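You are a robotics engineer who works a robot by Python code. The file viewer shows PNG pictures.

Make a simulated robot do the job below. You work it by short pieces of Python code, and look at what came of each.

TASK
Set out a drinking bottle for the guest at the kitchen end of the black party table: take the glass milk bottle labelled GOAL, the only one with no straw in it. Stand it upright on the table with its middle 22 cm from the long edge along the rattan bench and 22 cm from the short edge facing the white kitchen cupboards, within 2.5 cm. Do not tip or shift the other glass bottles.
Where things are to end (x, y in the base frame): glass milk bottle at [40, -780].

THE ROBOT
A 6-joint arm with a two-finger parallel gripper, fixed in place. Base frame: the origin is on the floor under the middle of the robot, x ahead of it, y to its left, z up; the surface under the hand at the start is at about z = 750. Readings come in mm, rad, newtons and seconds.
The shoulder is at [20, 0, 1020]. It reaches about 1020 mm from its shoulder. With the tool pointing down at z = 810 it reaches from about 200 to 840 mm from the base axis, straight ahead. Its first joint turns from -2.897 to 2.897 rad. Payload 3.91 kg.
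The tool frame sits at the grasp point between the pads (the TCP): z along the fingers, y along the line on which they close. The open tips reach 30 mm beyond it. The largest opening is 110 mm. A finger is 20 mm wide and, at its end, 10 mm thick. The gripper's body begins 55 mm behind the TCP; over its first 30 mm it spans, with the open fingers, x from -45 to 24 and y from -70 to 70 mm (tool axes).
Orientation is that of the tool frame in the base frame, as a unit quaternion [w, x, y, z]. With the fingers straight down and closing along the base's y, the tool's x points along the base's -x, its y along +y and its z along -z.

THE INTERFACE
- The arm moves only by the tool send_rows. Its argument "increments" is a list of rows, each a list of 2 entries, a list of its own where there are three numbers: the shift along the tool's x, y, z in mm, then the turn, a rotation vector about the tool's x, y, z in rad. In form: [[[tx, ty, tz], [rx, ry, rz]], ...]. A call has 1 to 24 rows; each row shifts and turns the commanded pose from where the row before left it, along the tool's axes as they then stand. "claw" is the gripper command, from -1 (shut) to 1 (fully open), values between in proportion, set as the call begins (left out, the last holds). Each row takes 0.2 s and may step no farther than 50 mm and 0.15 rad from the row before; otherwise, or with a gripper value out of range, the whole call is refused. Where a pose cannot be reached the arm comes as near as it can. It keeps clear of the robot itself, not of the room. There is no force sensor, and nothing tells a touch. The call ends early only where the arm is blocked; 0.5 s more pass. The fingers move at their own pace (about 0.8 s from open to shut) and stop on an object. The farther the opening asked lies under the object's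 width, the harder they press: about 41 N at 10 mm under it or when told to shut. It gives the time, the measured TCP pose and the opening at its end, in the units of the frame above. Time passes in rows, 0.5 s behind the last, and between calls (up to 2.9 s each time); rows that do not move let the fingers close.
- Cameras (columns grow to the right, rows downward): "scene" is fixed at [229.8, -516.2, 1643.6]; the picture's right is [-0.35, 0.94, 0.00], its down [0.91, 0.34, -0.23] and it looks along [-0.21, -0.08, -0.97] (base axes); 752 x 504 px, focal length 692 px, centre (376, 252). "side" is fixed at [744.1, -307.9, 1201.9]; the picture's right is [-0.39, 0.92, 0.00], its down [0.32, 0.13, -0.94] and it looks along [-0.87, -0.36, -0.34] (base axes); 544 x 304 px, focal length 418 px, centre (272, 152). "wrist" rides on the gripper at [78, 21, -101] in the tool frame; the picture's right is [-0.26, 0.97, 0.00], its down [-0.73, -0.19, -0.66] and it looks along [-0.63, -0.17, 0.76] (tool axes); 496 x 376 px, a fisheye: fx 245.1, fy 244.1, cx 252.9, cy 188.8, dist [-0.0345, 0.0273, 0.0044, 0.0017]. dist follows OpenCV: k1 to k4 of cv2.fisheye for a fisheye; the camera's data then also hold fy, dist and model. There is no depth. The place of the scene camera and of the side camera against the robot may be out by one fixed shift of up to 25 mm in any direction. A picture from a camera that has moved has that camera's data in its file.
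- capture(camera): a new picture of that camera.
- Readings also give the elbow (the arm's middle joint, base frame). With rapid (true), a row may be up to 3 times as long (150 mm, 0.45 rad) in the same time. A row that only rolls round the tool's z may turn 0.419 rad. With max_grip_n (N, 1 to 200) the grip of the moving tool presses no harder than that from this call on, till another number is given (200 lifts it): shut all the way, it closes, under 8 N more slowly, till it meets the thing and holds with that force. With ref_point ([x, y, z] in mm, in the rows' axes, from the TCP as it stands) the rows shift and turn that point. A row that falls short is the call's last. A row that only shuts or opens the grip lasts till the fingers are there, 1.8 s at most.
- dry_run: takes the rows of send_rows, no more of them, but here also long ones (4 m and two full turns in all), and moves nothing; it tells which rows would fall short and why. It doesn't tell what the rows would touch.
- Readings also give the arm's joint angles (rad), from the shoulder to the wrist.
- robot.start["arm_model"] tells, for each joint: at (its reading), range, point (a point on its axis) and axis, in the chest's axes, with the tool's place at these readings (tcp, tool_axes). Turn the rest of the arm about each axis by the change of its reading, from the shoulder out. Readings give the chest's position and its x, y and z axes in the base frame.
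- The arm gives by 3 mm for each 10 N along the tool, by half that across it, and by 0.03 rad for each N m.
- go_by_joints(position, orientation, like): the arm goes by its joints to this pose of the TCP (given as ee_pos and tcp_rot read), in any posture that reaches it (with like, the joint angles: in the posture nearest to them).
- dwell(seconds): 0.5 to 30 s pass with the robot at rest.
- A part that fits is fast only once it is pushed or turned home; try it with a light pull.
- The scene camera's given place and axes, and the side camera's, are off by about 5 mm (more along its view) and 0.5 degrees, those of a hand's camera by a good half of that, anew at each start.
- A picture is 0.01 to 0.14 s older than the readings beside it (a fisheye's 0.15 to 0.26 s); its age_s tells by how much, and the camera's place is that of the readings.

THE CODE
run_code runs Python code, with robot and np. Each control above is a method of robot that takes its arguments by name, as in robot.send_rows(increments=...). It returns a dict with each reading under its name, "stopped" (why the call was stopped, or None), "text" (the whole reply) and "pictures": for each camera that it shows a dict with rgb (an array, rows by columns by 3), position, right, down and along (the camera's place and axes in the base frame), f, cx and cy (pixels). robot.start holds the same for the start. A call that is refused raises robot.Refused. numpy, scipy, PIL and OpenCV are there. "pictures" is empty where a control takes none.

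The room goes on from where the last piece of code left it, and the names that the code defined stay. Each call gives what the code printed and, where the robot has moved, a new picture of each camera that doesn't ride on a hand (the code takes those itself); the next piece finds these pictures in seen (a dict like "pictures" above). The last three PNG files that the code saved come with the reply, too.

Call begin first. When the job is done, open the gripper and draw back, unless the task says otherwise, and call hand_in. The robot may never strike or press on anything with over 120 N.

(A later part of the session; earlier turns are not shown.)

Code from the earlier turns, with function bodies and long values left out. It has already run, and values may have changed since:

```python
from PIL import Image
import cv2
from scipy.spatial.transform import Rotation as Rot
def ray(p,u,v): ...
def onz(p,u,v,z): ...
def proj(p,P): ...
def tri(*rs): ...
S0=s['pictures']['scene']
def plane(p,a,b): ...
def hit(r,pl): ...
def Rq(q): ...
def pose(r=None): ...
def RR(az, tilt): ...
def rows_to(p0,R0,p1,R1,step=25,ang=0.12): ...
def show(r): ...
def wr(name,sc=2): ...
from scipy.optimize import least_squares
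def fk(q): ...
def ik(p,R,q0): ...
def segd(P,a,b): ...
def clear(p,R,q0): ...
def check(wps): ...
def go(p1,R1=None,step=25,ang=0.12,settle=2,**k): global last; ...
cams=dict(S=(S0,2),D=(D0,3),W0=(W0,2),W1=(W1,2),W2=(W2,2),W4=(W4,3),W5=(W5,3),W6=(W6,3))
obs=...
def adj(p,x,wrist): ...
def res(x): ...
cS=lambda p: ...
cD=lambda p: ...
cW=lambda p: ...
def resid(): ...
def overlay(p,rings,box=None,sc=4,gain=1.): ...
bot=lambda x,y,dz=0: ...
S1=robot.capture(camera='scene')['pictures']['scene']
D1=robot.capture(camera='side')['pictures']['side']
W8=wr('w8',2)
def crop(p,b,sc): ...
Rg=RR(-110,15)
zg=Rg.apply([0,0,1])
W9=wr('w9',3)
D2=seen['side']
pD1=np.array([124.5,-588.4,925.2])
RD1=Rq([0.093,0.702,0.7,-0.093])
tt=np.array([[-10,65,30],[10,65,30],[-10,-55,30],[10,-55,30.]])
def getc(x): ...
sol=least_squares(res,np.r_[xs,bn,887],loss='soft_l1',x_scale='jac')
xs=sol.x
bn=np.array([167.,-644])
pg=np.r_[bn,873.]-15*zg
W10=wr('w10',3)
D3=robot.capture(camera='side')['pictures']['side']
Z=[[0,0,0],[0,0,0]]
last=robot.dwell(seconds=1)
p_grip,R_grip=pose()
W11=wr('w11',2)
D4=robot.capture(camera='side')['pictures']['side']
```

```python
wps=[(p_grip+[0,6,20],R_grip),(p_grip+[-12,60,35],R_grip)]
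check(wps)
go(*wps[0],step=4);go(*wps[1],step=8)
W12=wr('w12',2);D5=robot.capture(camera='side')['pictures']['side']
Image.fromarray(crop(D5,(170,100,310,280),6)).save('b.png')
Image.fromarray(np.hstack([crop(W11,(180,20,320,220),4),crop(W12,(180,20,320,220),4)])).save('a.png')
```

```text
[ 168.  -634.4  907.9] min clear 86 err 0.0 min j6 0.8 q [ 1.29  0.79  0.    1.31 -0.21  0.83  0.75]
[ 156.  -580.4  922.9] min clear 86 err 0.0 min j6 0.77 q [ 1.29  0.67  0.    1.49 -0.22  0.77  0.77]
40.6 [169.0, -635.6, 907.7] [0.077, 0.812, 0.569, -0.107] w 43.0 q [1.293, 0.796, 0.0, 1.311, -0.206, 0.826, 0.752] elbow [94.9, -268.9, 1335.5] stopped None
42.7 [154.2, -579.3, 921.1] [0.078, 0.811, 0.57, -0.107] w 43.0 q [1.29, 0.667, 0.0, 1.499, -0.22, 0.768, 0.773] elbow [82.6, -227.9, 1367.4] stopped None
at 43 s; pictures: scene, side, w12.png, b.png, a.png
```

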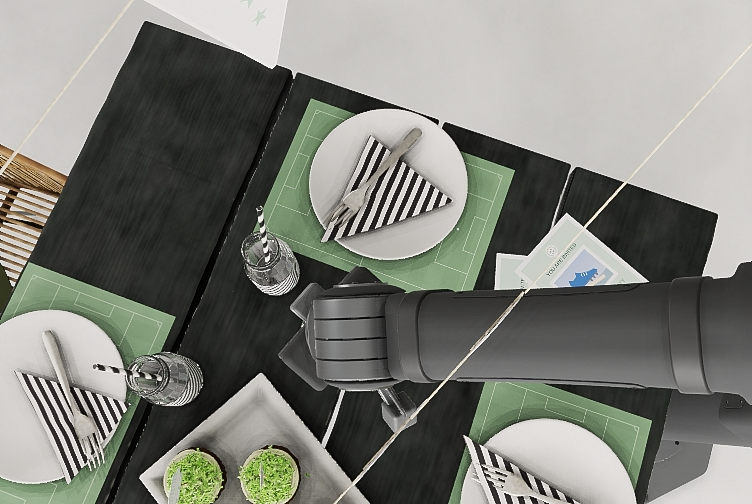

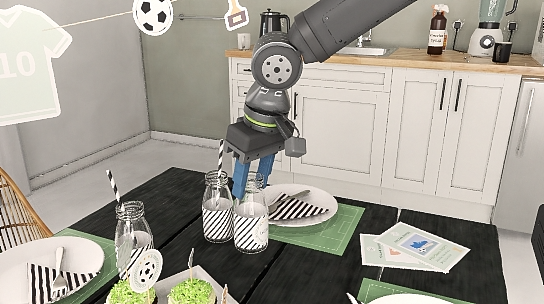

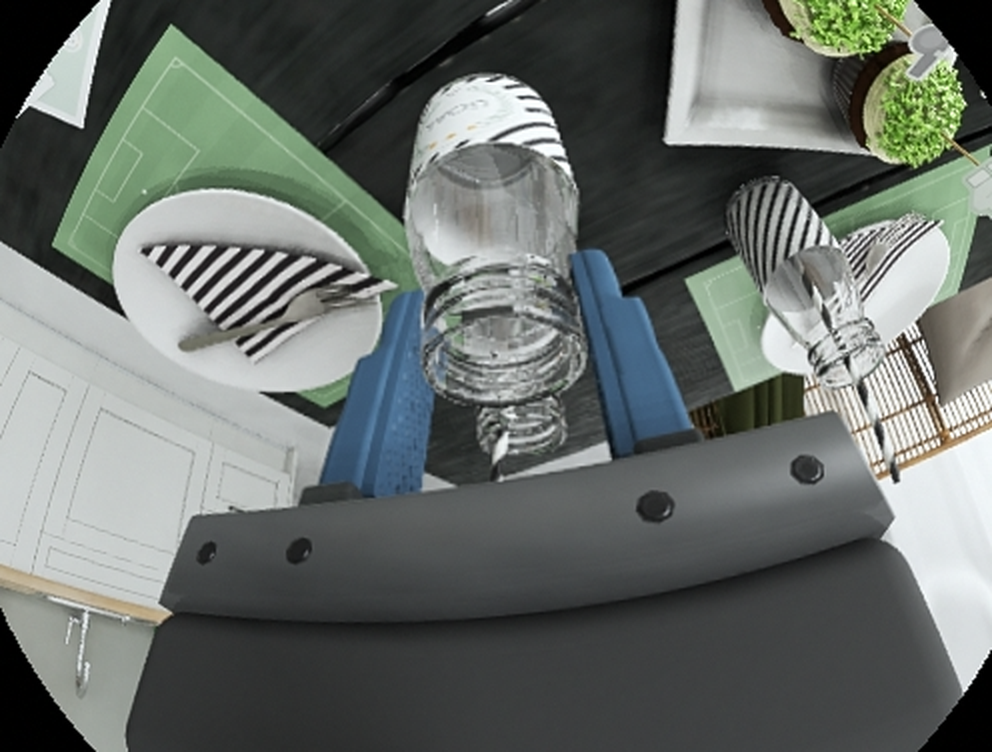

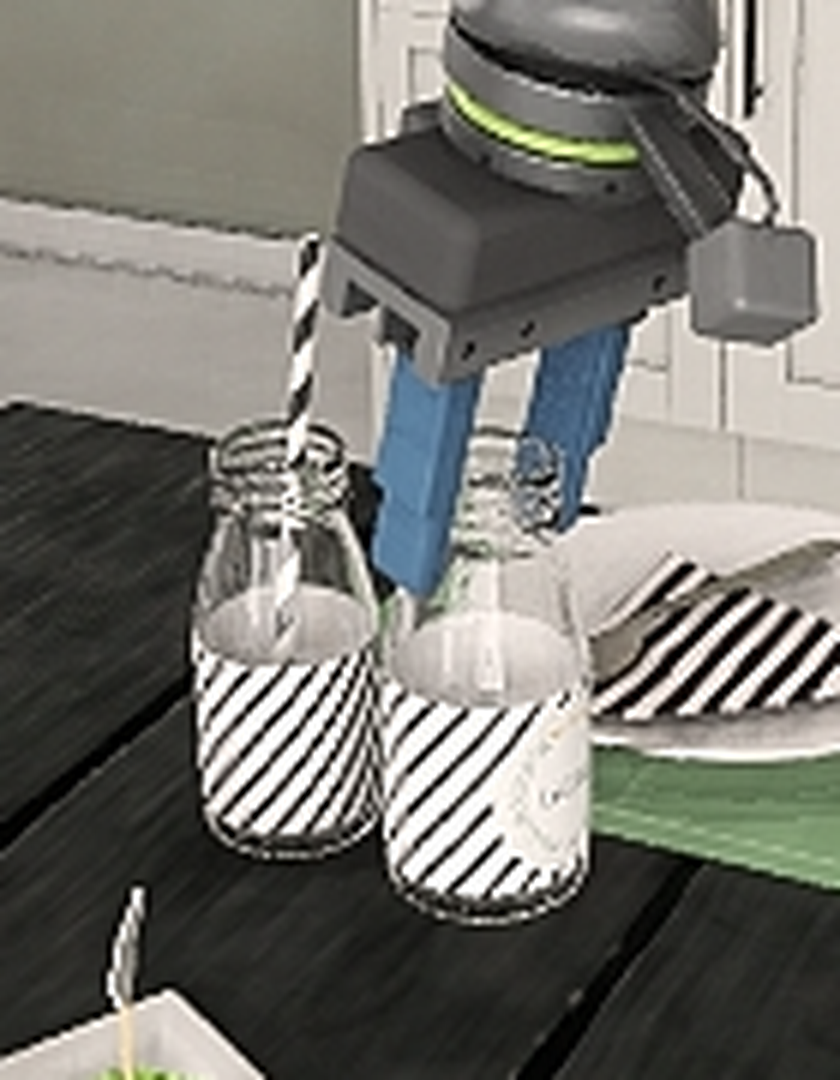

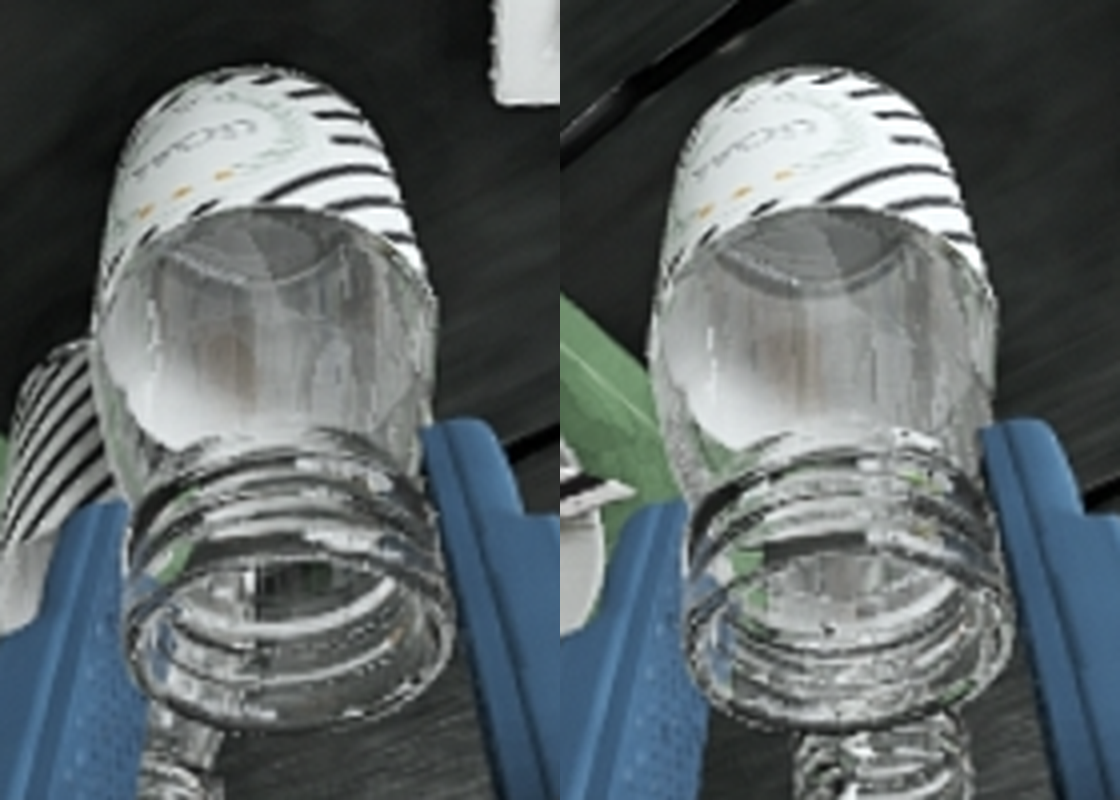

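```python
def Ry(d): return Rot.from_euler('z',d,degrees=True)*R_grip
zc=p_grip[2]+85
wps=[([118,-565,p_grip[2]+60],Ry(20)),([100,-560,zc],Ry(35)),([-45,-590,zc],Ry(80)),([-50,-775,zc],Ry(135))]
check(wps+[([37.5,-783,zc-20],Ry(140)),([37.5,-783,887],Ry(140))])
for w_ in wps: go(*w_,step=12,ang=.07)
W13=wr('w13',3)
```

```text
[ 118.  -565.   947.9] min clear 94 err 0.0 min j6 0.73 q [ 1.38  0.57  0.    1.58 -0.07  0.73  0.23]
[ 100.  -560.   972.9] min clear 102 err 0.0 min j6 0.74 q [ 1.44  0.52  0.    1.58  0.05  0.78 -0.17]
[ -45.  -590.   972.9] min clear 115 err 0.0 min j6 0.79 q [ 1.77  0.65  0.    1.38  0.29  1.05 -1.38]
[ -50.  -775.   972.9] min clear 142 err 0.0 min j6 1.12 q [ 1.72  1.4   0.   -0.04  0.23  1.92 -2.09]
[  37.5 -783.   952.9] min clear 234 err 0.0 min j6 1.88 q [ 1.61  1.44  0.   -0.06  0.23  1.9  -2.07]
[  37.5 -783.   887. ] min clear 228 err 0.0 min j6 1.72 q [ 1.61  1.42  0.    0.15  0.22  1.72 -2.11]
44.2 [119.6, -567.1, 948.7] [0.094, 0.703, 0.699, -0.092] w 43.0 q [1.379, 0.574, 0.0, 1.571, -0.072, 0.738, 0.246] elbow [61.6, -199.6, 1388.1] stopped None
45.7 [100.2, -558.4, 972.8] [0.105, 0.603, 0.787, -0.078] w 43.0 q [1.443, 0.518, 0.0, 1.583, 0.058, 0.778, -0.169] elbow [44.0, -177.7, 1400.1] stopped None
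48.8 [-44.4, -590.2, 974.1] [0.132, 0.258, 0.957, -0.031] w 43.0 q [1.768, 0.644, 0.0, 1.381, 0.298, 1.052, -1.382] elbow [-25.5, -222.1, 1374.3] stopped None
53.0 [-51.1, -773.2, 971.8] [0.123, -0.214, 0.969, 0.029] w 42.9 q [1.717, 1.365, 0.0, 0.04, 0.218, 1.874, -2.101] elbow [-38.4, -402.6, 1136.3] stopped None
at 53 s; pictures: scene, side, w13.png
```

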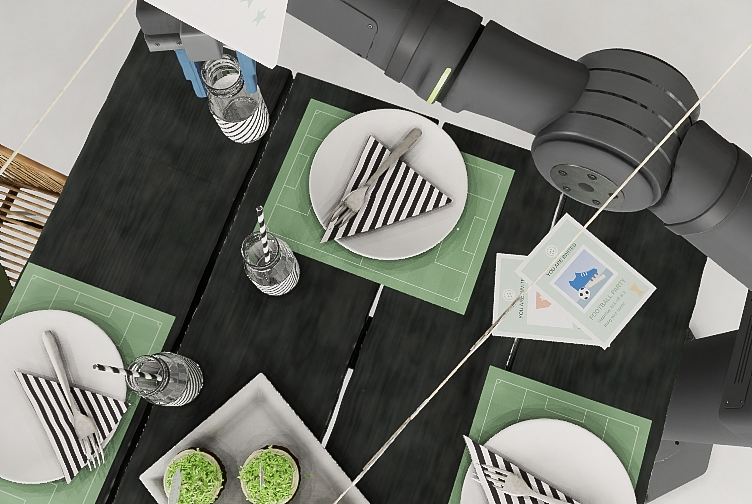

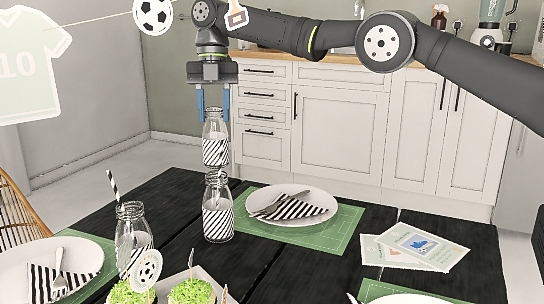

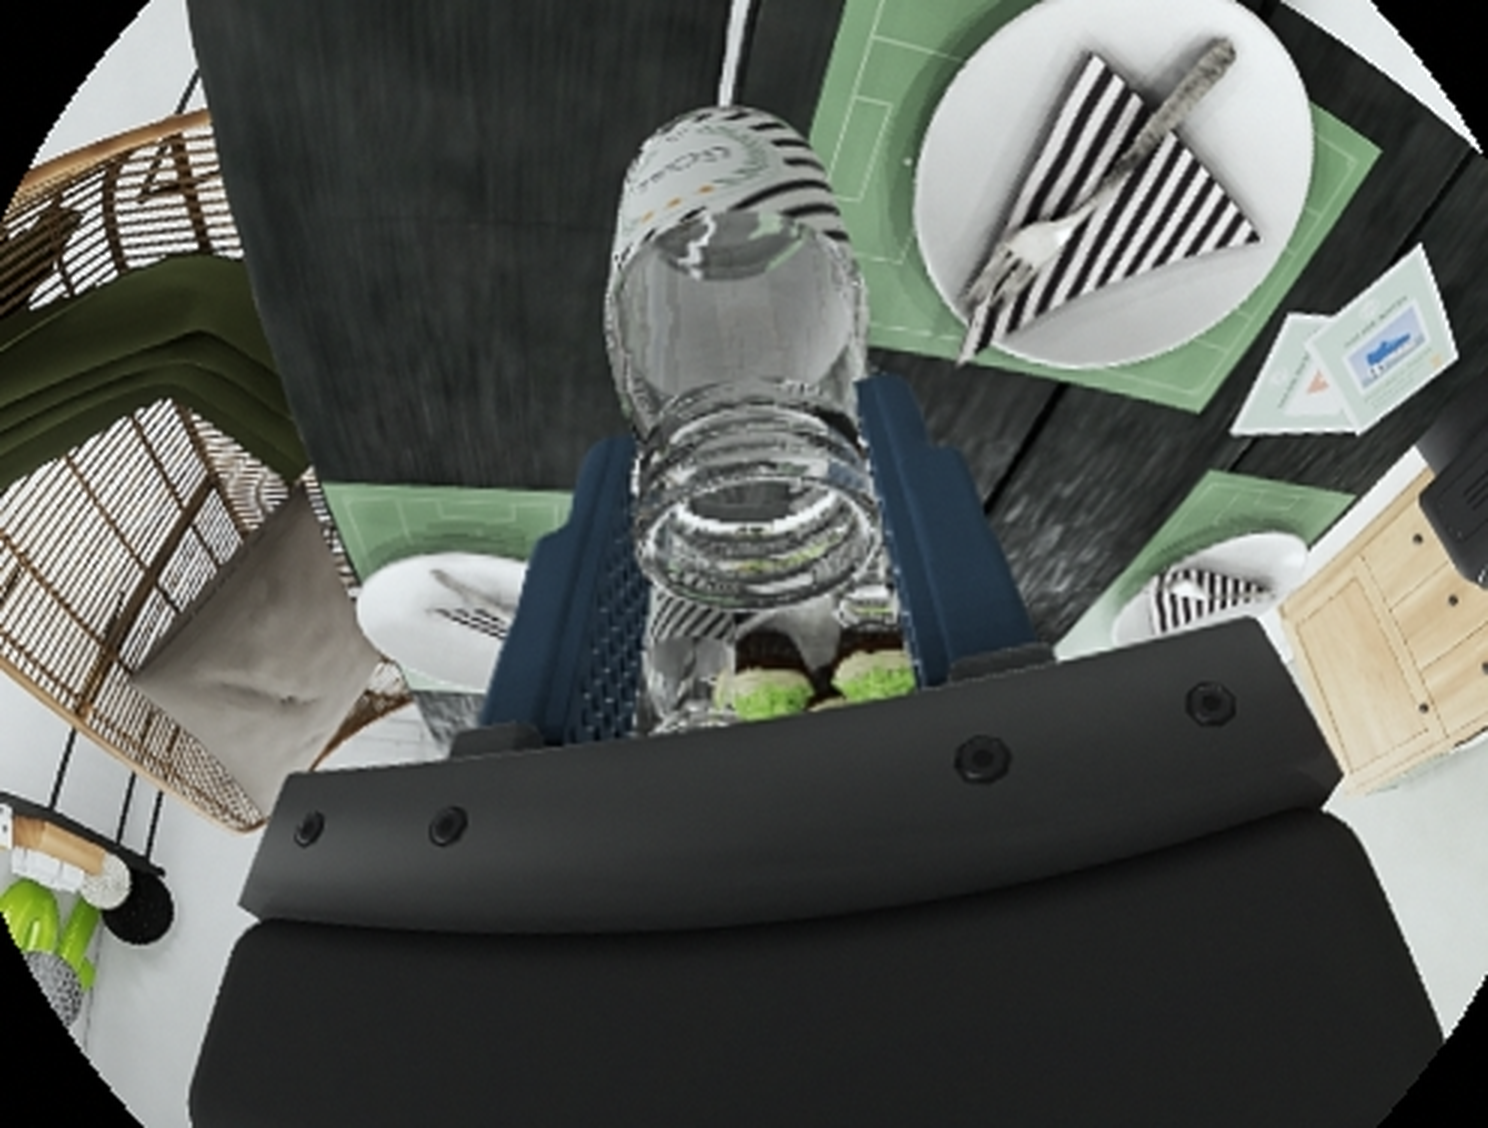

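```python
Rp=Ry(115);h=np.array([np.cos(np.radians(5)),np.sin(np.radians(5))])
pt=np.r_[np.array([41.,-781])-4*h,p_grip[2]]
wps=[([-45,-776,950],Rp),(pt+[0,0,40],Rp),(pt+[0,0,10],Rp)]
check(wps+[(pt,Rp),(pt+[-18,0,70],Rp)])
go(*wps[0],step=6,ang=.05);go(*wps[1],step=8);go(*wps[2],step=5)
W14=wr('w14',3);S2=robot.capture(camera='scene')['pictures']['scene'];D6=robot.capture(camera='side')['pictures']['side']
Image.fromarray(np.hstack([crop(S2,(160,110,310,310),5),crop(D6,(140,70,290,270),5)])).save('b.png')
```

```text
[ -45. -776.  950.] min clear 222 err 0.0 min j6 1.64 q [ 1.72  1.26  0.    0.31  0.26  1.64 -1.8 ]
[  37.01522121 -781.34862297  927.9       ] min clear 191 err 0.0 min j6 1.55 q [ 1.62  1.26  0.    0.37  0.26  1.55 -1.71]
[  37.01522121 -781.34862297  897.9       ] min clear 192 err 0.0 min j6 1.5 q [ 1.62  1.28  0.    0.4   0.26  1.5  -1.73]
[  37.01522121 -781.34862297  887.9       ] min clear 197 err 0.0 min j6 1.49 q [ 1.62  1.29  0.    0.41  0.26  1.49 -1.73]
[  19.01522121 -781.34862297  957.9       ] min clear 195 err 0.0 min j6 1.5 q [ 1.64  1.25  0.    0.32  0.26  1.62 -1.72]
54.8 [-44.4, -778.0, 951.0] [0.13, -0.047, 0.99, 0.009] w 42.9 q [1.719, 1.274, 0.0, 0.276, 0.253, 1.66, -1.801] elbow [-35.5, -387.1, 1170.2] stopped None
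57.5 [36.2, -780.7, 927.7] [0.133, -0.044, 0.99, 0.01] w 42.9 q [1.618, 1.258, 0.0, 0.368, 0.264, 1.562, -1.717] elbow [-0.9, -389.3, 1177.0] stopped None
59.2 [37.7, -782.1, 898.4] [0.134, -0.043, 0.99, 0.008] w 42.9 q [1.618, 1.279, 0.0, 0.403, 0.267, 1.503, -1.728] elbow [-0.6, -392.8, 1168.9] stopped None
at 59 s; pictures: scene, side, w14.png, b.png
```

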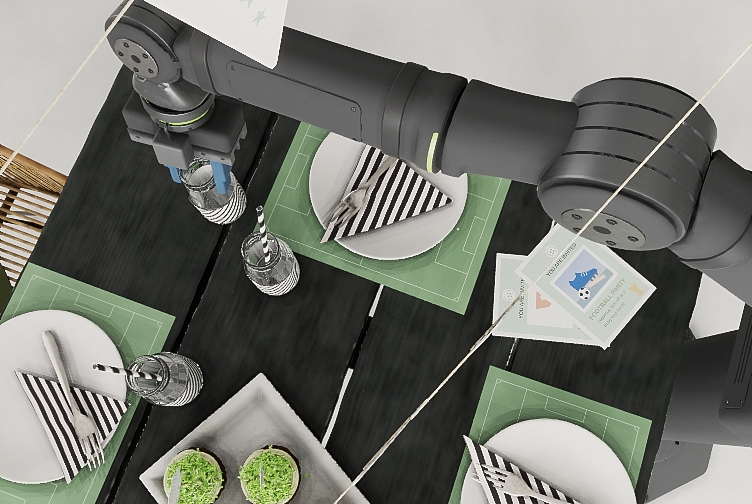

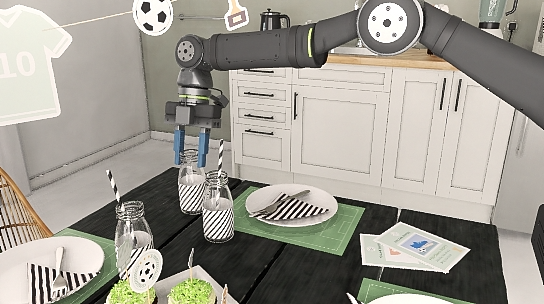

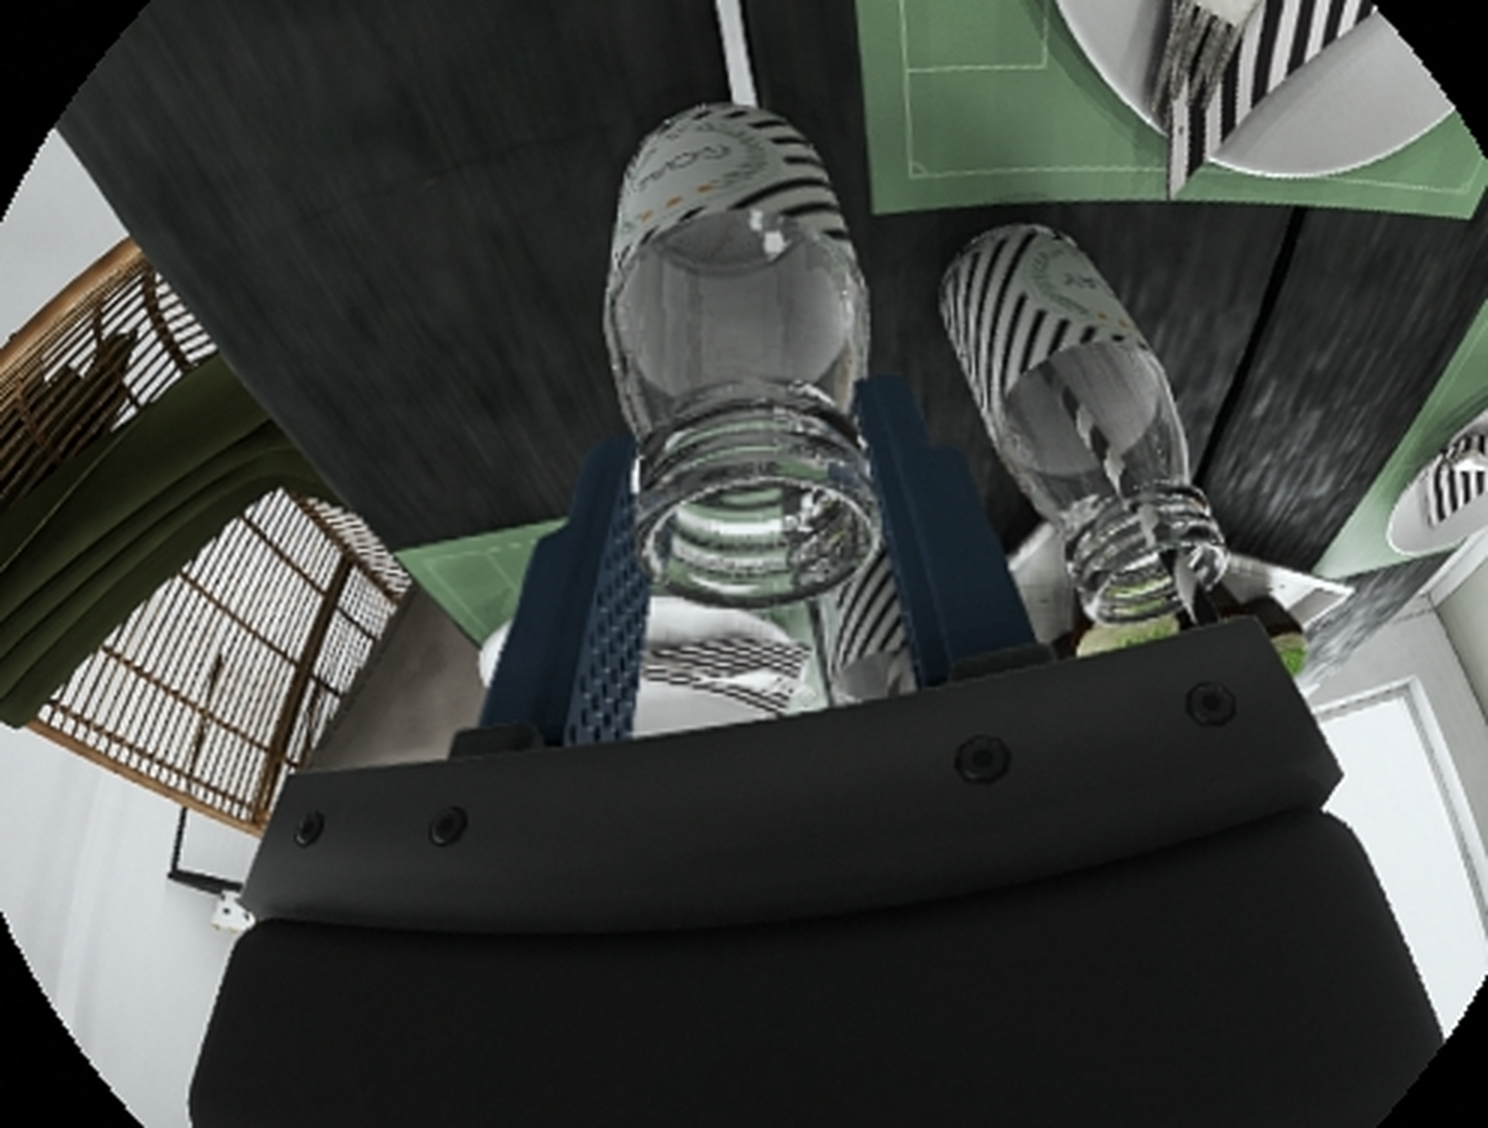

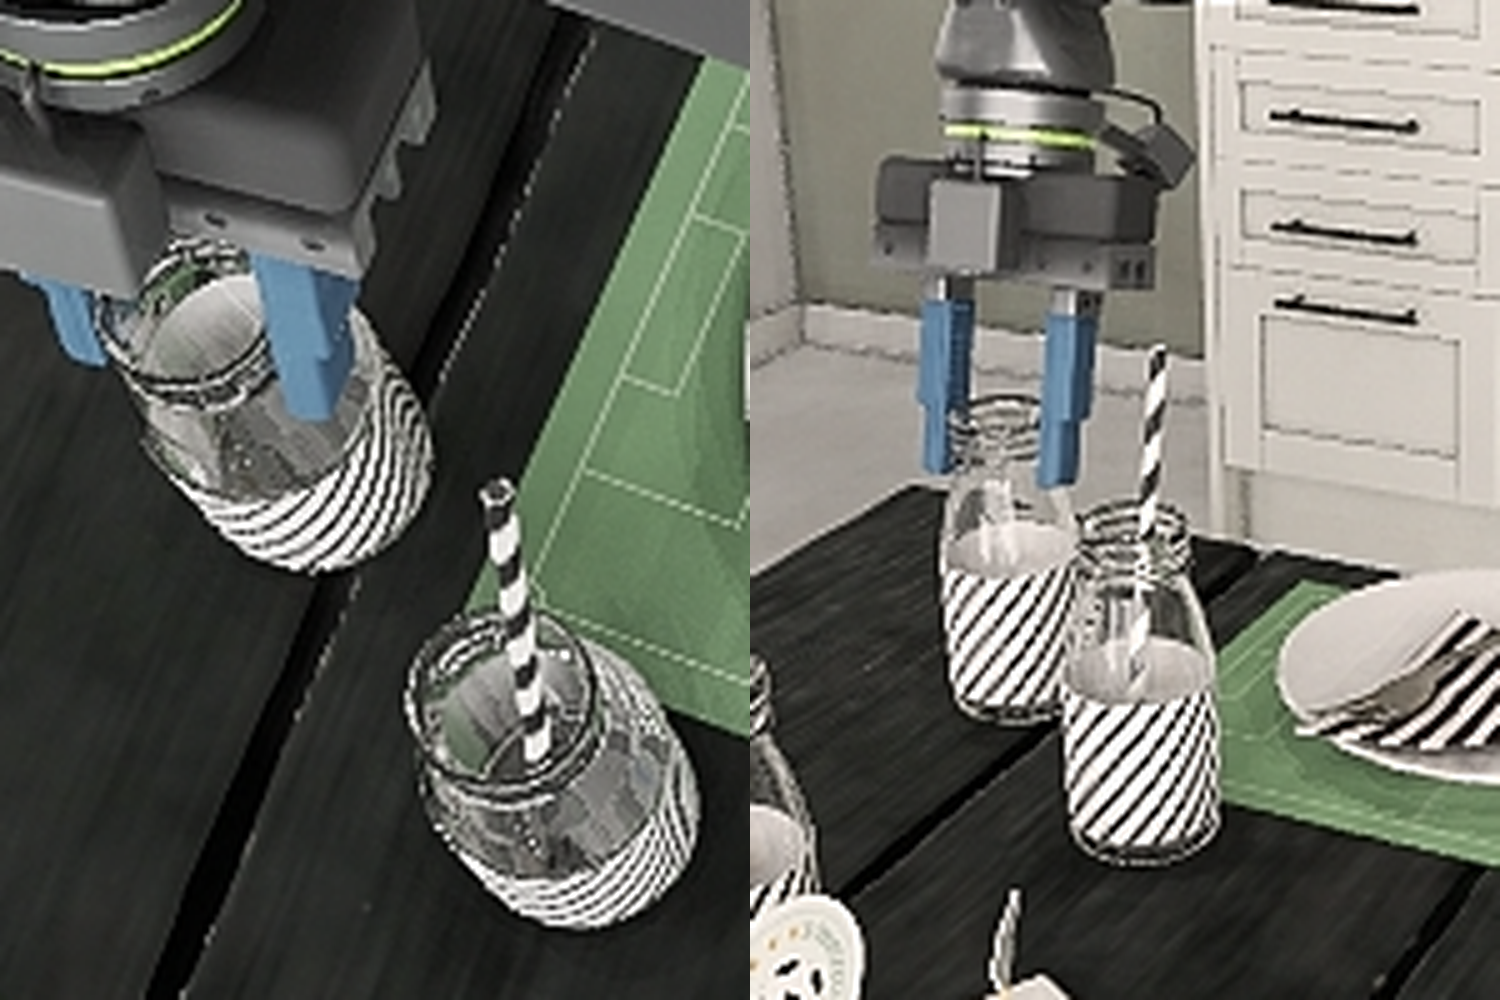

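```python
def shift(a,b,box):
    g=lambda p:cv2.resize(cv2.cvtColor(p['rgb'],cv2.COLOR_RGB2GRAY),None,fx=8,fy=8,interpolation=cv2.INTER_CUBIC).astype(np.float32)
    A,B=g(a),g(b);x0,y0,x1,y1=[8*v for v in box];m=48
    r=cv2.matchTemplate(B[y0-m:y1+m,x0-m:x1+m],A[y0:y1,x0:x1],cv2.TM_CCOEFF_NORMED);_,mx,_,l=cv2.minMaxLoc(r)
    return (l[0]-m)/8,(l[1]-m)/8,round(mx,2)
def down(d):
    global last
    _,R=pose();v=R.inv().apply([0,0,-d/2]).tolist()
    last=robot.send_rows(increments=[[v,[0,0,0]]]*2+[Z,Z])
    w=robot.capture(camera='wrist')['pictures']['wrist'];dd=robot.capture(camera='side')['pictures']['side']
    print(last['ee_pos'],last['tcp_rot'],last['gripper_width'],'label in hand',shift(W14,w,(215,42,270,66)),'side bottle',shift(D6,dd,(182,188,200,208)),'side hand',shift(D6,dd,(166,104,220,126)),'mat',shift(W14,w,(285,50,315,78)))
    return w,dd
for d in (4,3,2,2): w_,d_=down(d)
```

```text
[37.6, -781.1, 893.8] [0.134, -0.043, 0.99, 0.008] 42.9 label in hand (0.0, 0.0, 1.0) side bottle (1.0, 0.125, 0.96) side hand (0.0, 1.625, 0.98) mat (1.0, 1.625, 1.0)
[36.6, -781.0, 890.9] [0.134, -0.043, 0.99, 0.008] 42.9 label in hand (0.0, 0.0, 0.99) side bottle (0.0, 2.875, 0.98) side hand (0.0, 3.0, 0.99) mat (1.5, 2.75, 0.99)
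[38.6, -781.4, 889.8] [0.134, -0.043, 0.99, 0.008] 42.9 label in hand (0.0, 0.0, 0.99) side bottle (0.0, 3.75, 0.97) side hand (0.0, 4.0, 0.99) mat (2.125, 3.75, 0.99)
[37.7, -781.9, 887.7] [0.134, -0.043, 0.99, 0.008] 42.9 label in hand (0.0, -0.125, 0.98) side bottle (0.0, 4.375, 0.96) side hand (0.125, 4.875, 0.98) mat (2.5, 4.25, 0.99)
at 63 s; pictures: scene, side
```

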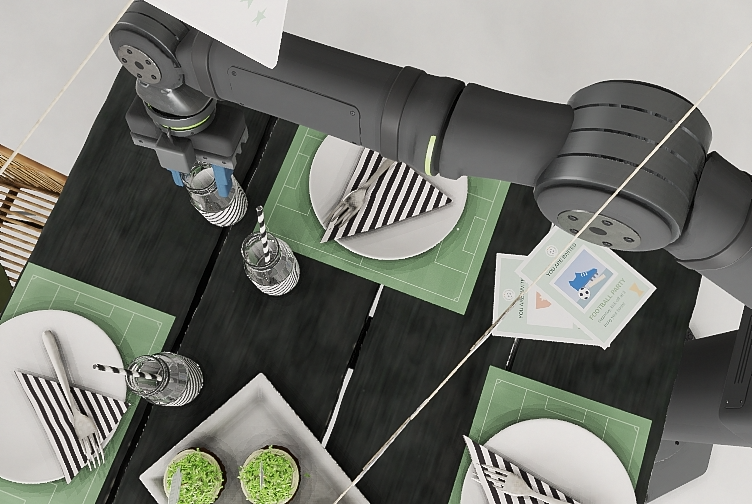

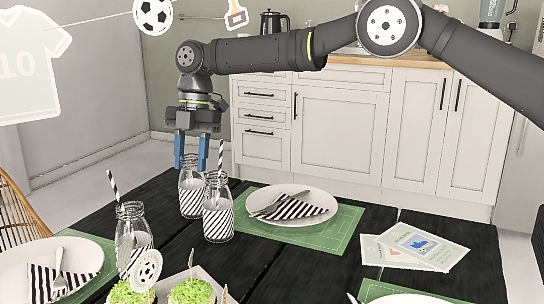

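```python
for d in (1.5,1.5): w_,d_=down(d)
Image.fromarray(np.hstack([crop(W14,(180,20,320,220),4),crop(w_,(180,20,320,220),4)])).save('a.png')
```

```text
[36.4, -782.3, 887.3] [0.134, -0.042, 0.99, 0.009] 42.8 label in hand (0.125, 0.75, 0.96) side bottle (0.0, 4.125, 0.99) side hand (0.0, 4.75, 0.98) mat (3.0, 5.5, 0.99)
[36.6, -781.9, 887.3] [0.133, -0.043, 0.99, 0.007] 42.8 label in hand (0.125, 0.875, 0.96) side bottle (0.0, 4.25, 0.98) side hand (0.125, 4.875, 0.98) mat (3.25, 5.5, 0.99)
at 65 s; pictures: scene, side, a.png
```

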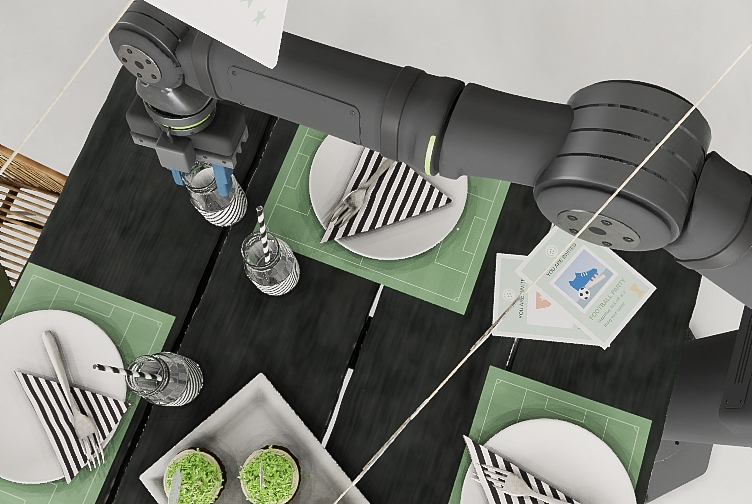

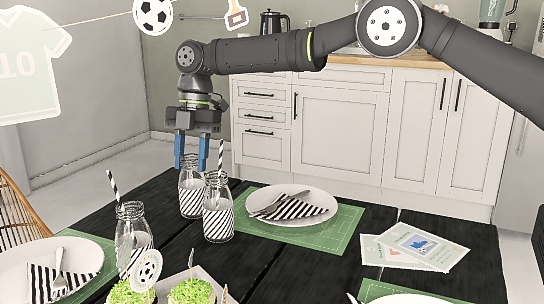

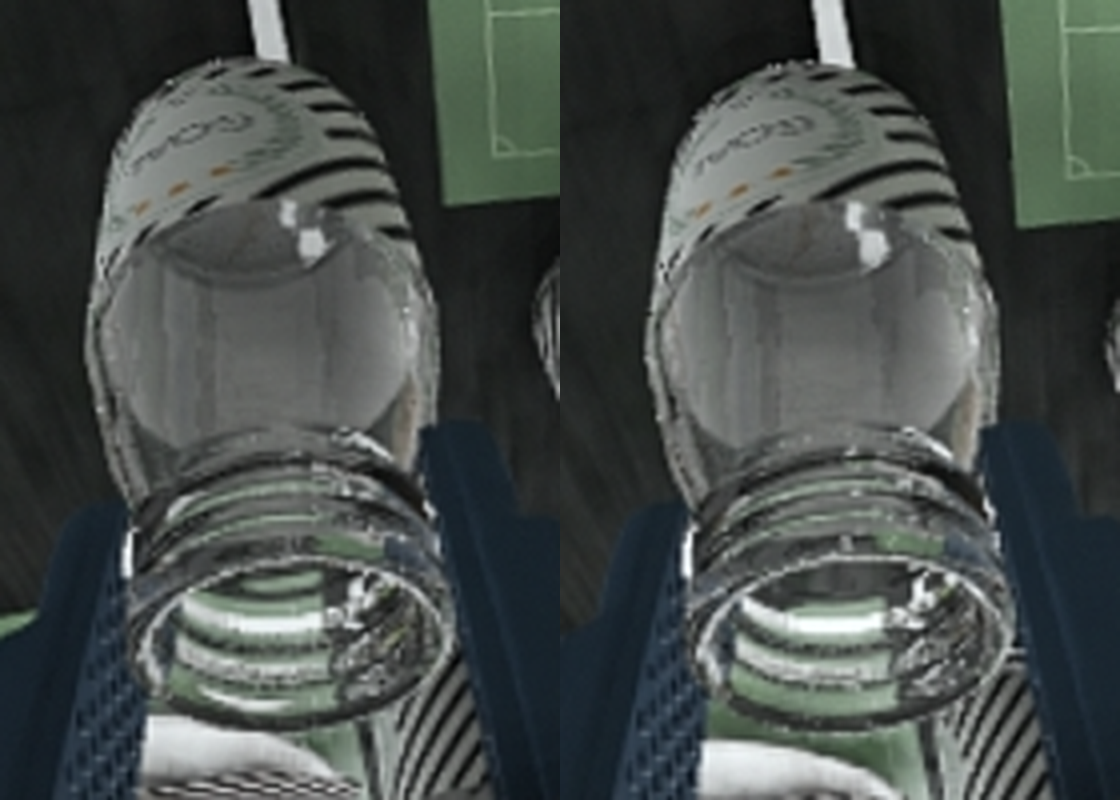

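```python
w_,d_=down(-1.5)
last=robot.send_rows(increments=[Z],claw=-0.1);show(last)
last=robot.dwell(seconds=1)
Wa=robot.capture(camera='wrist')['pictures']['wrist'];print(shift(w_,Wa,(215,42,270,66)))
last=robot.send_rows(increments=[Z],claw=0.45);show(last)
last=robot.dwell(seconds=1);show(last)
W15=wr('w15',2);print(shift(w_,W15,(215,42,270,66)))
```

```text
[36.6, -782.5, 887.3] [0.133, -0.044, 0.99, 0.009] 42.8 label in hand (0.25, 0.75, 0.96) side bottle (0.0, 4.125, 0.99) side hand (-0.125, 4.75, 0.98) mat (3.25, 5.375, 0.99)
66.9 [36.4, -783.6, 886.2] [0.134, -0.043, 0.99, 0.007] w 49.0 q [1.618, 1.292, 0.0, 0.407, 0.269, 1.485, -1.735] elbow [1.3, -396.9, 1167.4] stopped None
(0.375, -0.75, 0.97)
68.9 [36.4, -783.6, 886.3] [0.134, -0.043, 0.99, 0.007] w 79.4 q [1.618, 1.292, 0.0, 0.407, 0.269, 1.485, -1.735] elbow [1.3, -396.9, 1167.4] stopped None
69.9 [36.4, -783.6, 886.3] [0.134, -0.043, 0.99, 0.007] w 79.4 q [1.618, 1.292, 0.0, 0.407, 0.269, 1.485, -1.735] elbow [1.3, -396.9, 1167.4] stopped None
(0.25, -0.75, 0.98)
at 70 s; pictures: scene, side, w15.png
```

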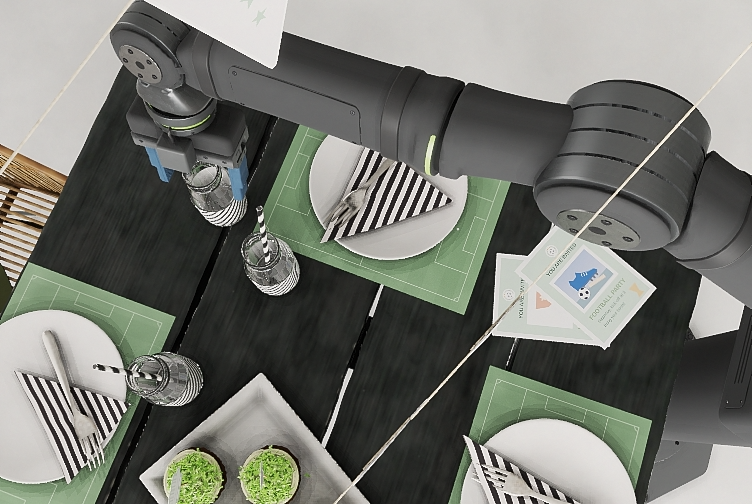

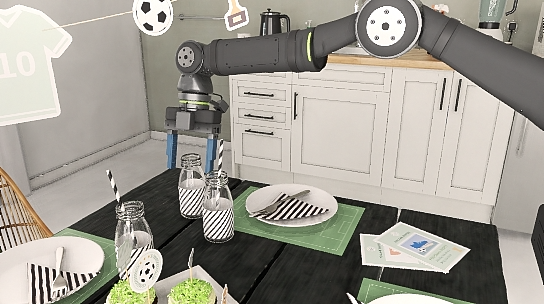

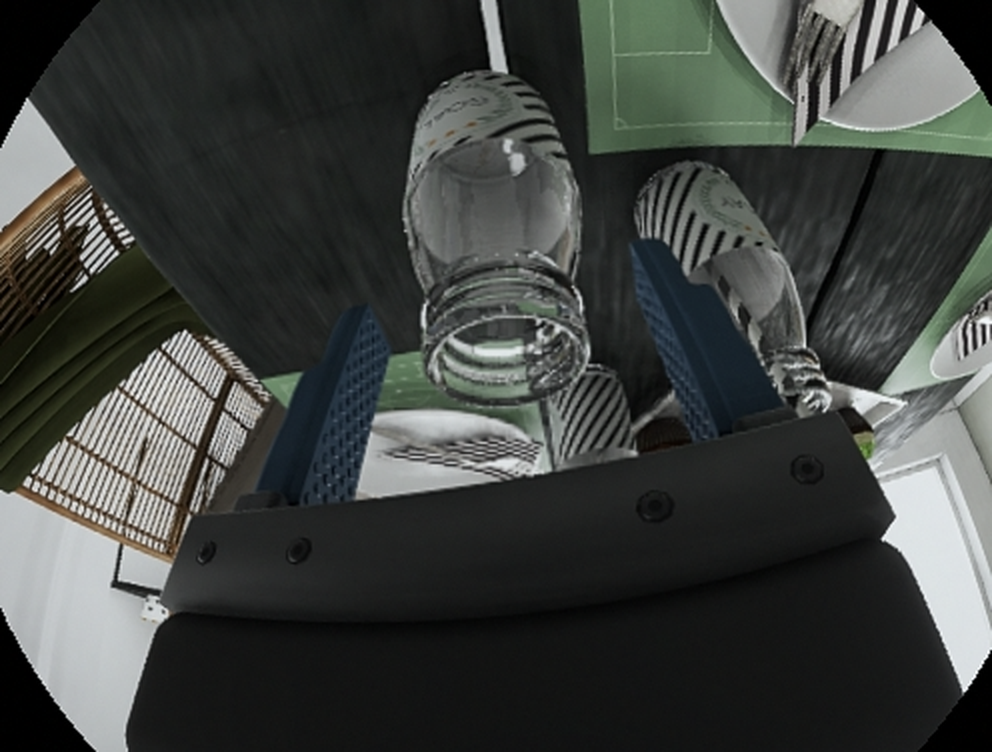

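```python
p0,R0=pose()
wps=[(p0+[-17,0,64],Rp),([-55,-765,970],Rp)]
check(wps+[([-70,-560,990],RR(-30,15)),([-40,-400,990],RR(-60,10))])
go(*wps[0],step=5);go(*wps[1],step=10)
W16=wr('w16',3)
go([-70,-560,990],RR(-30,15),step=15,claw=1)
go([-40,-400,990],RR(-60,10),step=15)
last=robot.dwell(seconds=3)
S3=robot.capture(camera='scene')['pictures']['scene'];D7=robot.capture(camera='side')['pictures']['side']
Image.fromarray(np.hstack([crop(S3,(160,130,310,310),5),crop(D7,(140,100,290,280),5)])).save('b.png')
df=np.abs(cv2.GaussianBlur(S3['rgb'],(3,3),0).astype(int)-cv2.GaussianBlur(S0['rgb'],(3,3),0)).max(2)
Image.fromarray(np.clip(df*3,0,255).astype(np.uint8)).save('a.png')
```

```text
[  19.4 -783.6  950.3] min clear 198 err 0.0 min j6 1.51 q [ 1.64  1.26  0.    0.31  0.26  1.62 -1.72]
[ -55. -765.  970.] min clear 199 err 0.0 min j6 1.62 q [ 1.74  1.2   0.    0.37  0.26  1.64 -1.82]
[ -70. -560.  990.] min clear 144 err 0.0 min j6 1.07 q [ 1.82  0.57  0.    1.44  0.29  1.07 -1.43]
[ -40. -400.  990.] min clear 161 err 0.0 min j6 0.86 q [ 1.78  0.21  0.    1.94  0.15  0.86 -0.82]
73.2 [20.1, -783.1, 947.6] [0.131, -0.043, 0.99, 0.006] w 79.4 q [1.637, 1.25, 0.0, 0.332, 0.258, 1.6, -1.723] elbow [-6.6, -390.6, 1180.9] stopped None
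75.5 [-56.8, -763.9, 971.2] [0.131, -0.043, 0.99, 0.006] w 79.4 q [1.737, 1.192, 0.0, 0.389, 0.253, 1.625, -1.819] elbow [-43.7, -375.4, 1202.0] stopped None
78.8 [-68.6, -560.6, 991.9] [0.124, 0.255, 0.958, -0.032] w 110.0 q [1.817, 0.574, 0.0, 1.44, 0.284, 1.075, -1.426] elbow [-29.8, -196.8, 1388.9] stopped None
81.5 [-40.0, -400.6, 989.6] [0.079, 0.498, 0.863, -0.041] w 110.0 q [1.784, 0.213, 0.0, 1.939, 0.166, 0.867, -0.836] elbow [8.2, -58.8, 1437.8] stopped None
at 85 s; pictures: scene, side, w16.png, b.png, a.png
```

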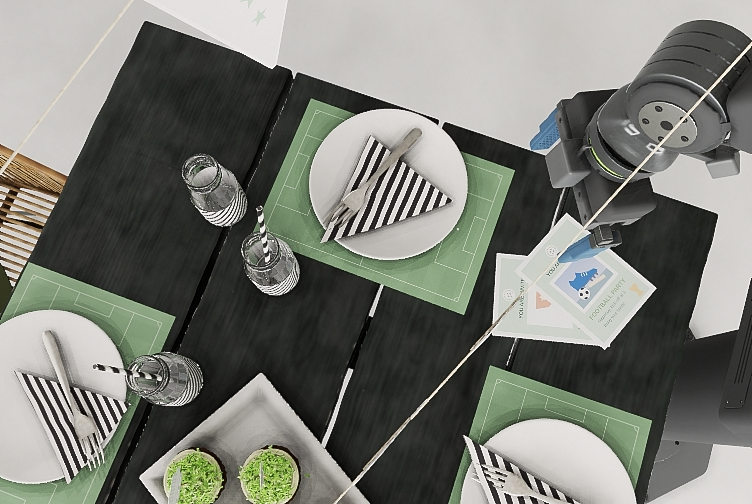

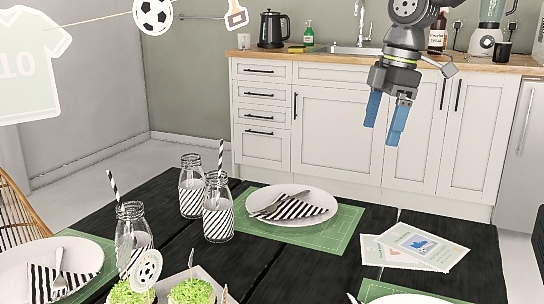

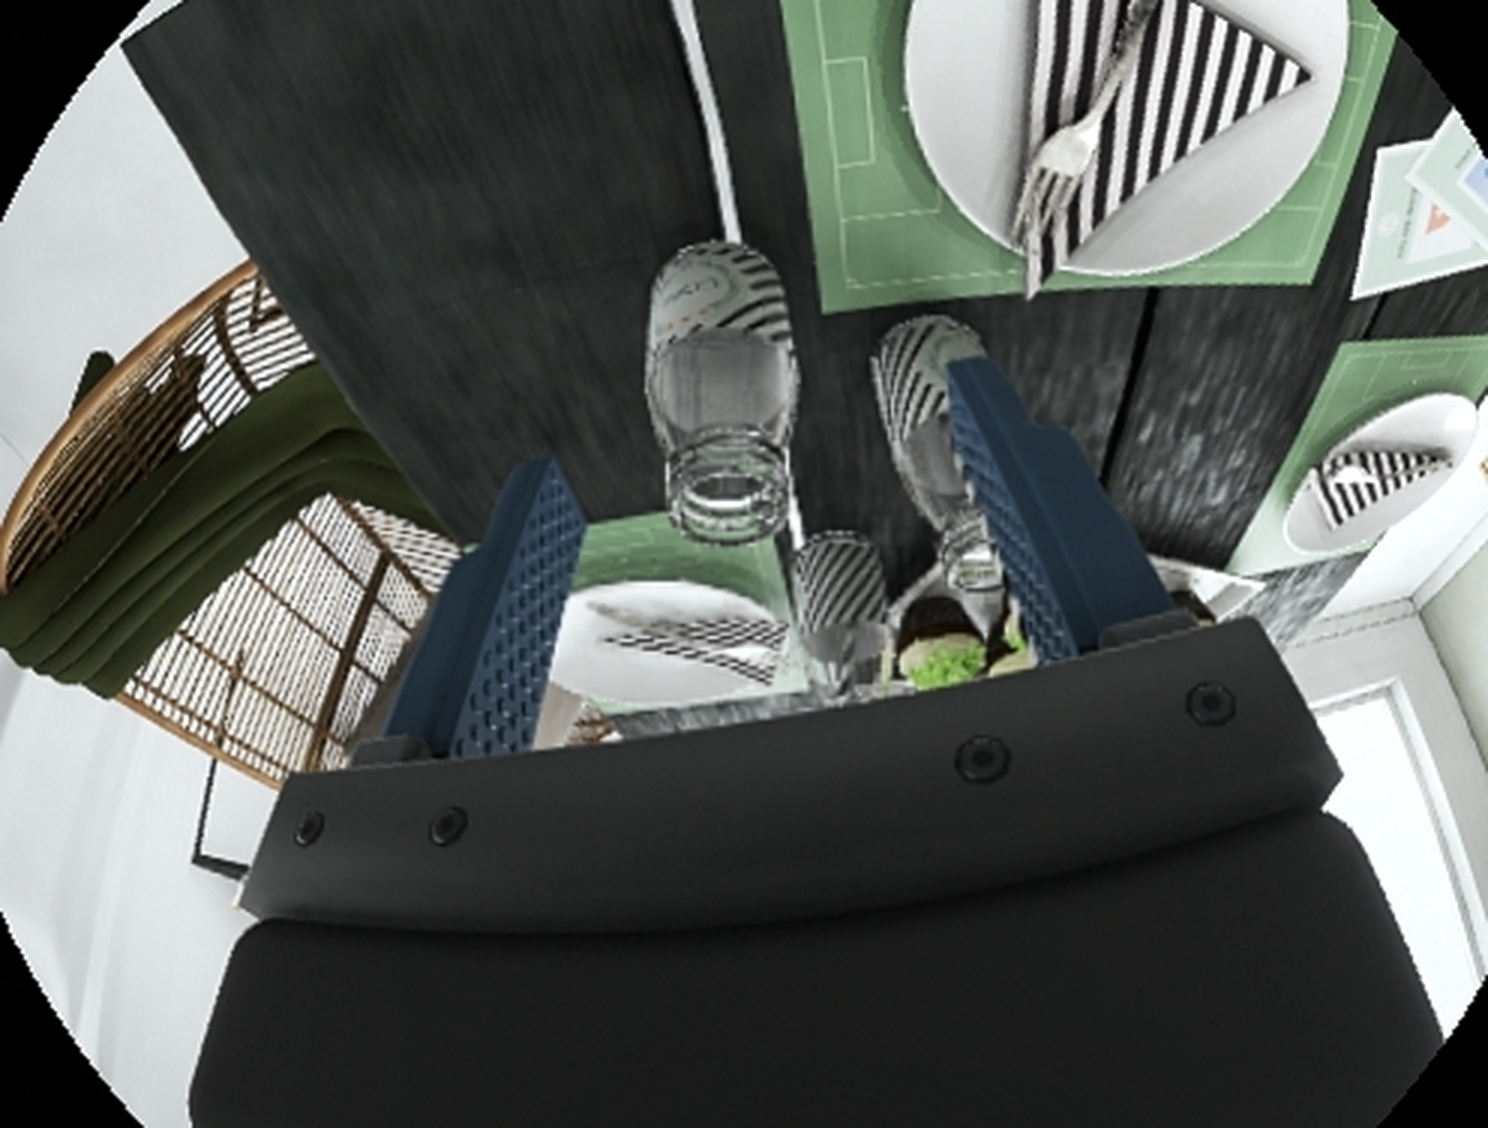

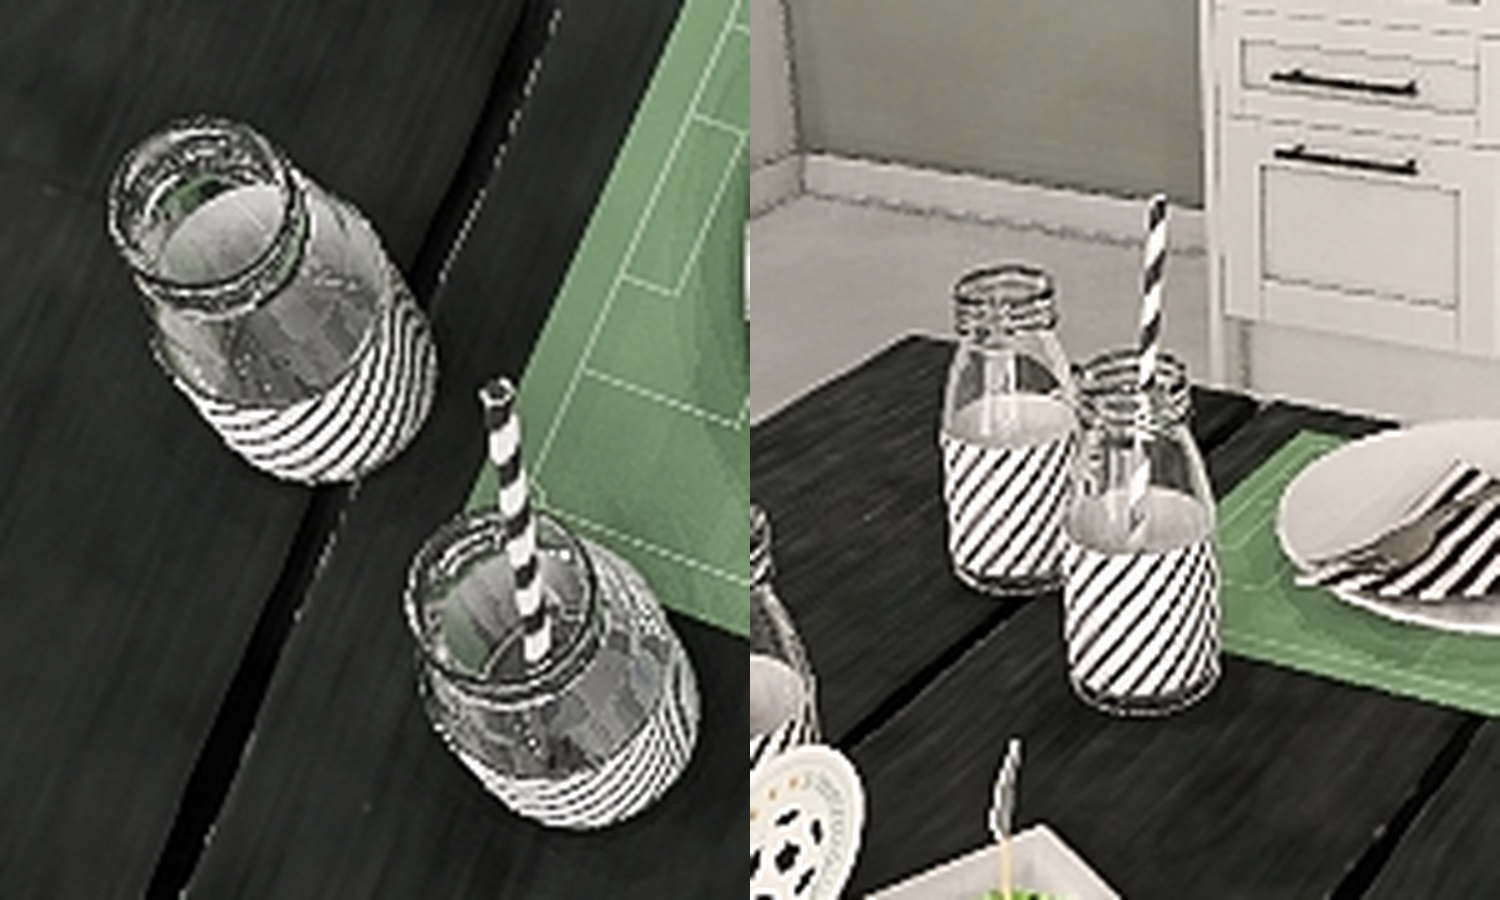

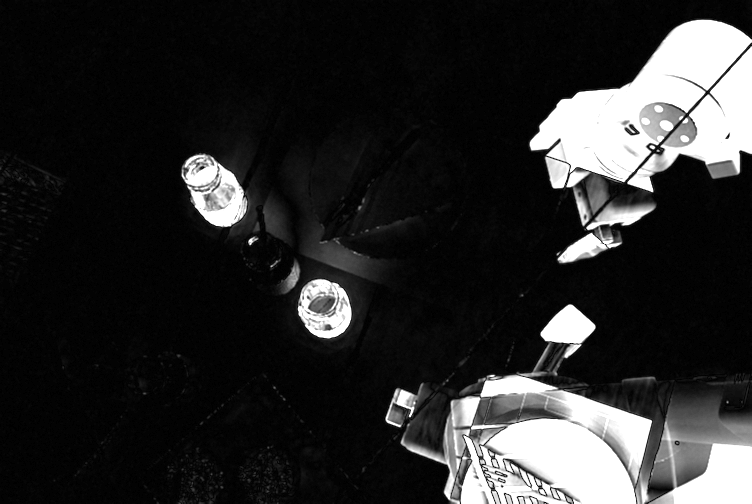

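```python
M,e=tri(ray(cS(S3),160+200/5,130+203/5),ray(cD(D7),140+255/5,100+287/5),ray(cW(W16),728/3,508/3));print('mouth',M,e)
def dline(a,b):
    A,B=[onz(cS(S3),u/2,v/2,754)[:2] for u,v in (a,b)];d=(B-A)/np.linalg.norm(B-A);r=M[:2]-A;return round(abs(d[0]*r[1]-d[1]*r[0]),1)
print('to bench edge',dline((290,42),(58,525)),'to kitchen edge',dline((290,42),(1436,431)))
print('straw bottles, px shift',shift(S0,S3,(245,203,290,280)),shift(S0,S3,(92,352,200,404)))
```

```text
mouth [  39.7 -781.2  890.9] [0.7, 0.7, 0.5]
to bench edge 213.0 to kitchen edge 214.0
straw bottles, px shift (0.0, 0.0, 0.95) (0.0, 0.0, 1.0)
at 85 s; pictures: none, as the robot has not moved
```

Request:
hand_in()

```text
Handed in.
```

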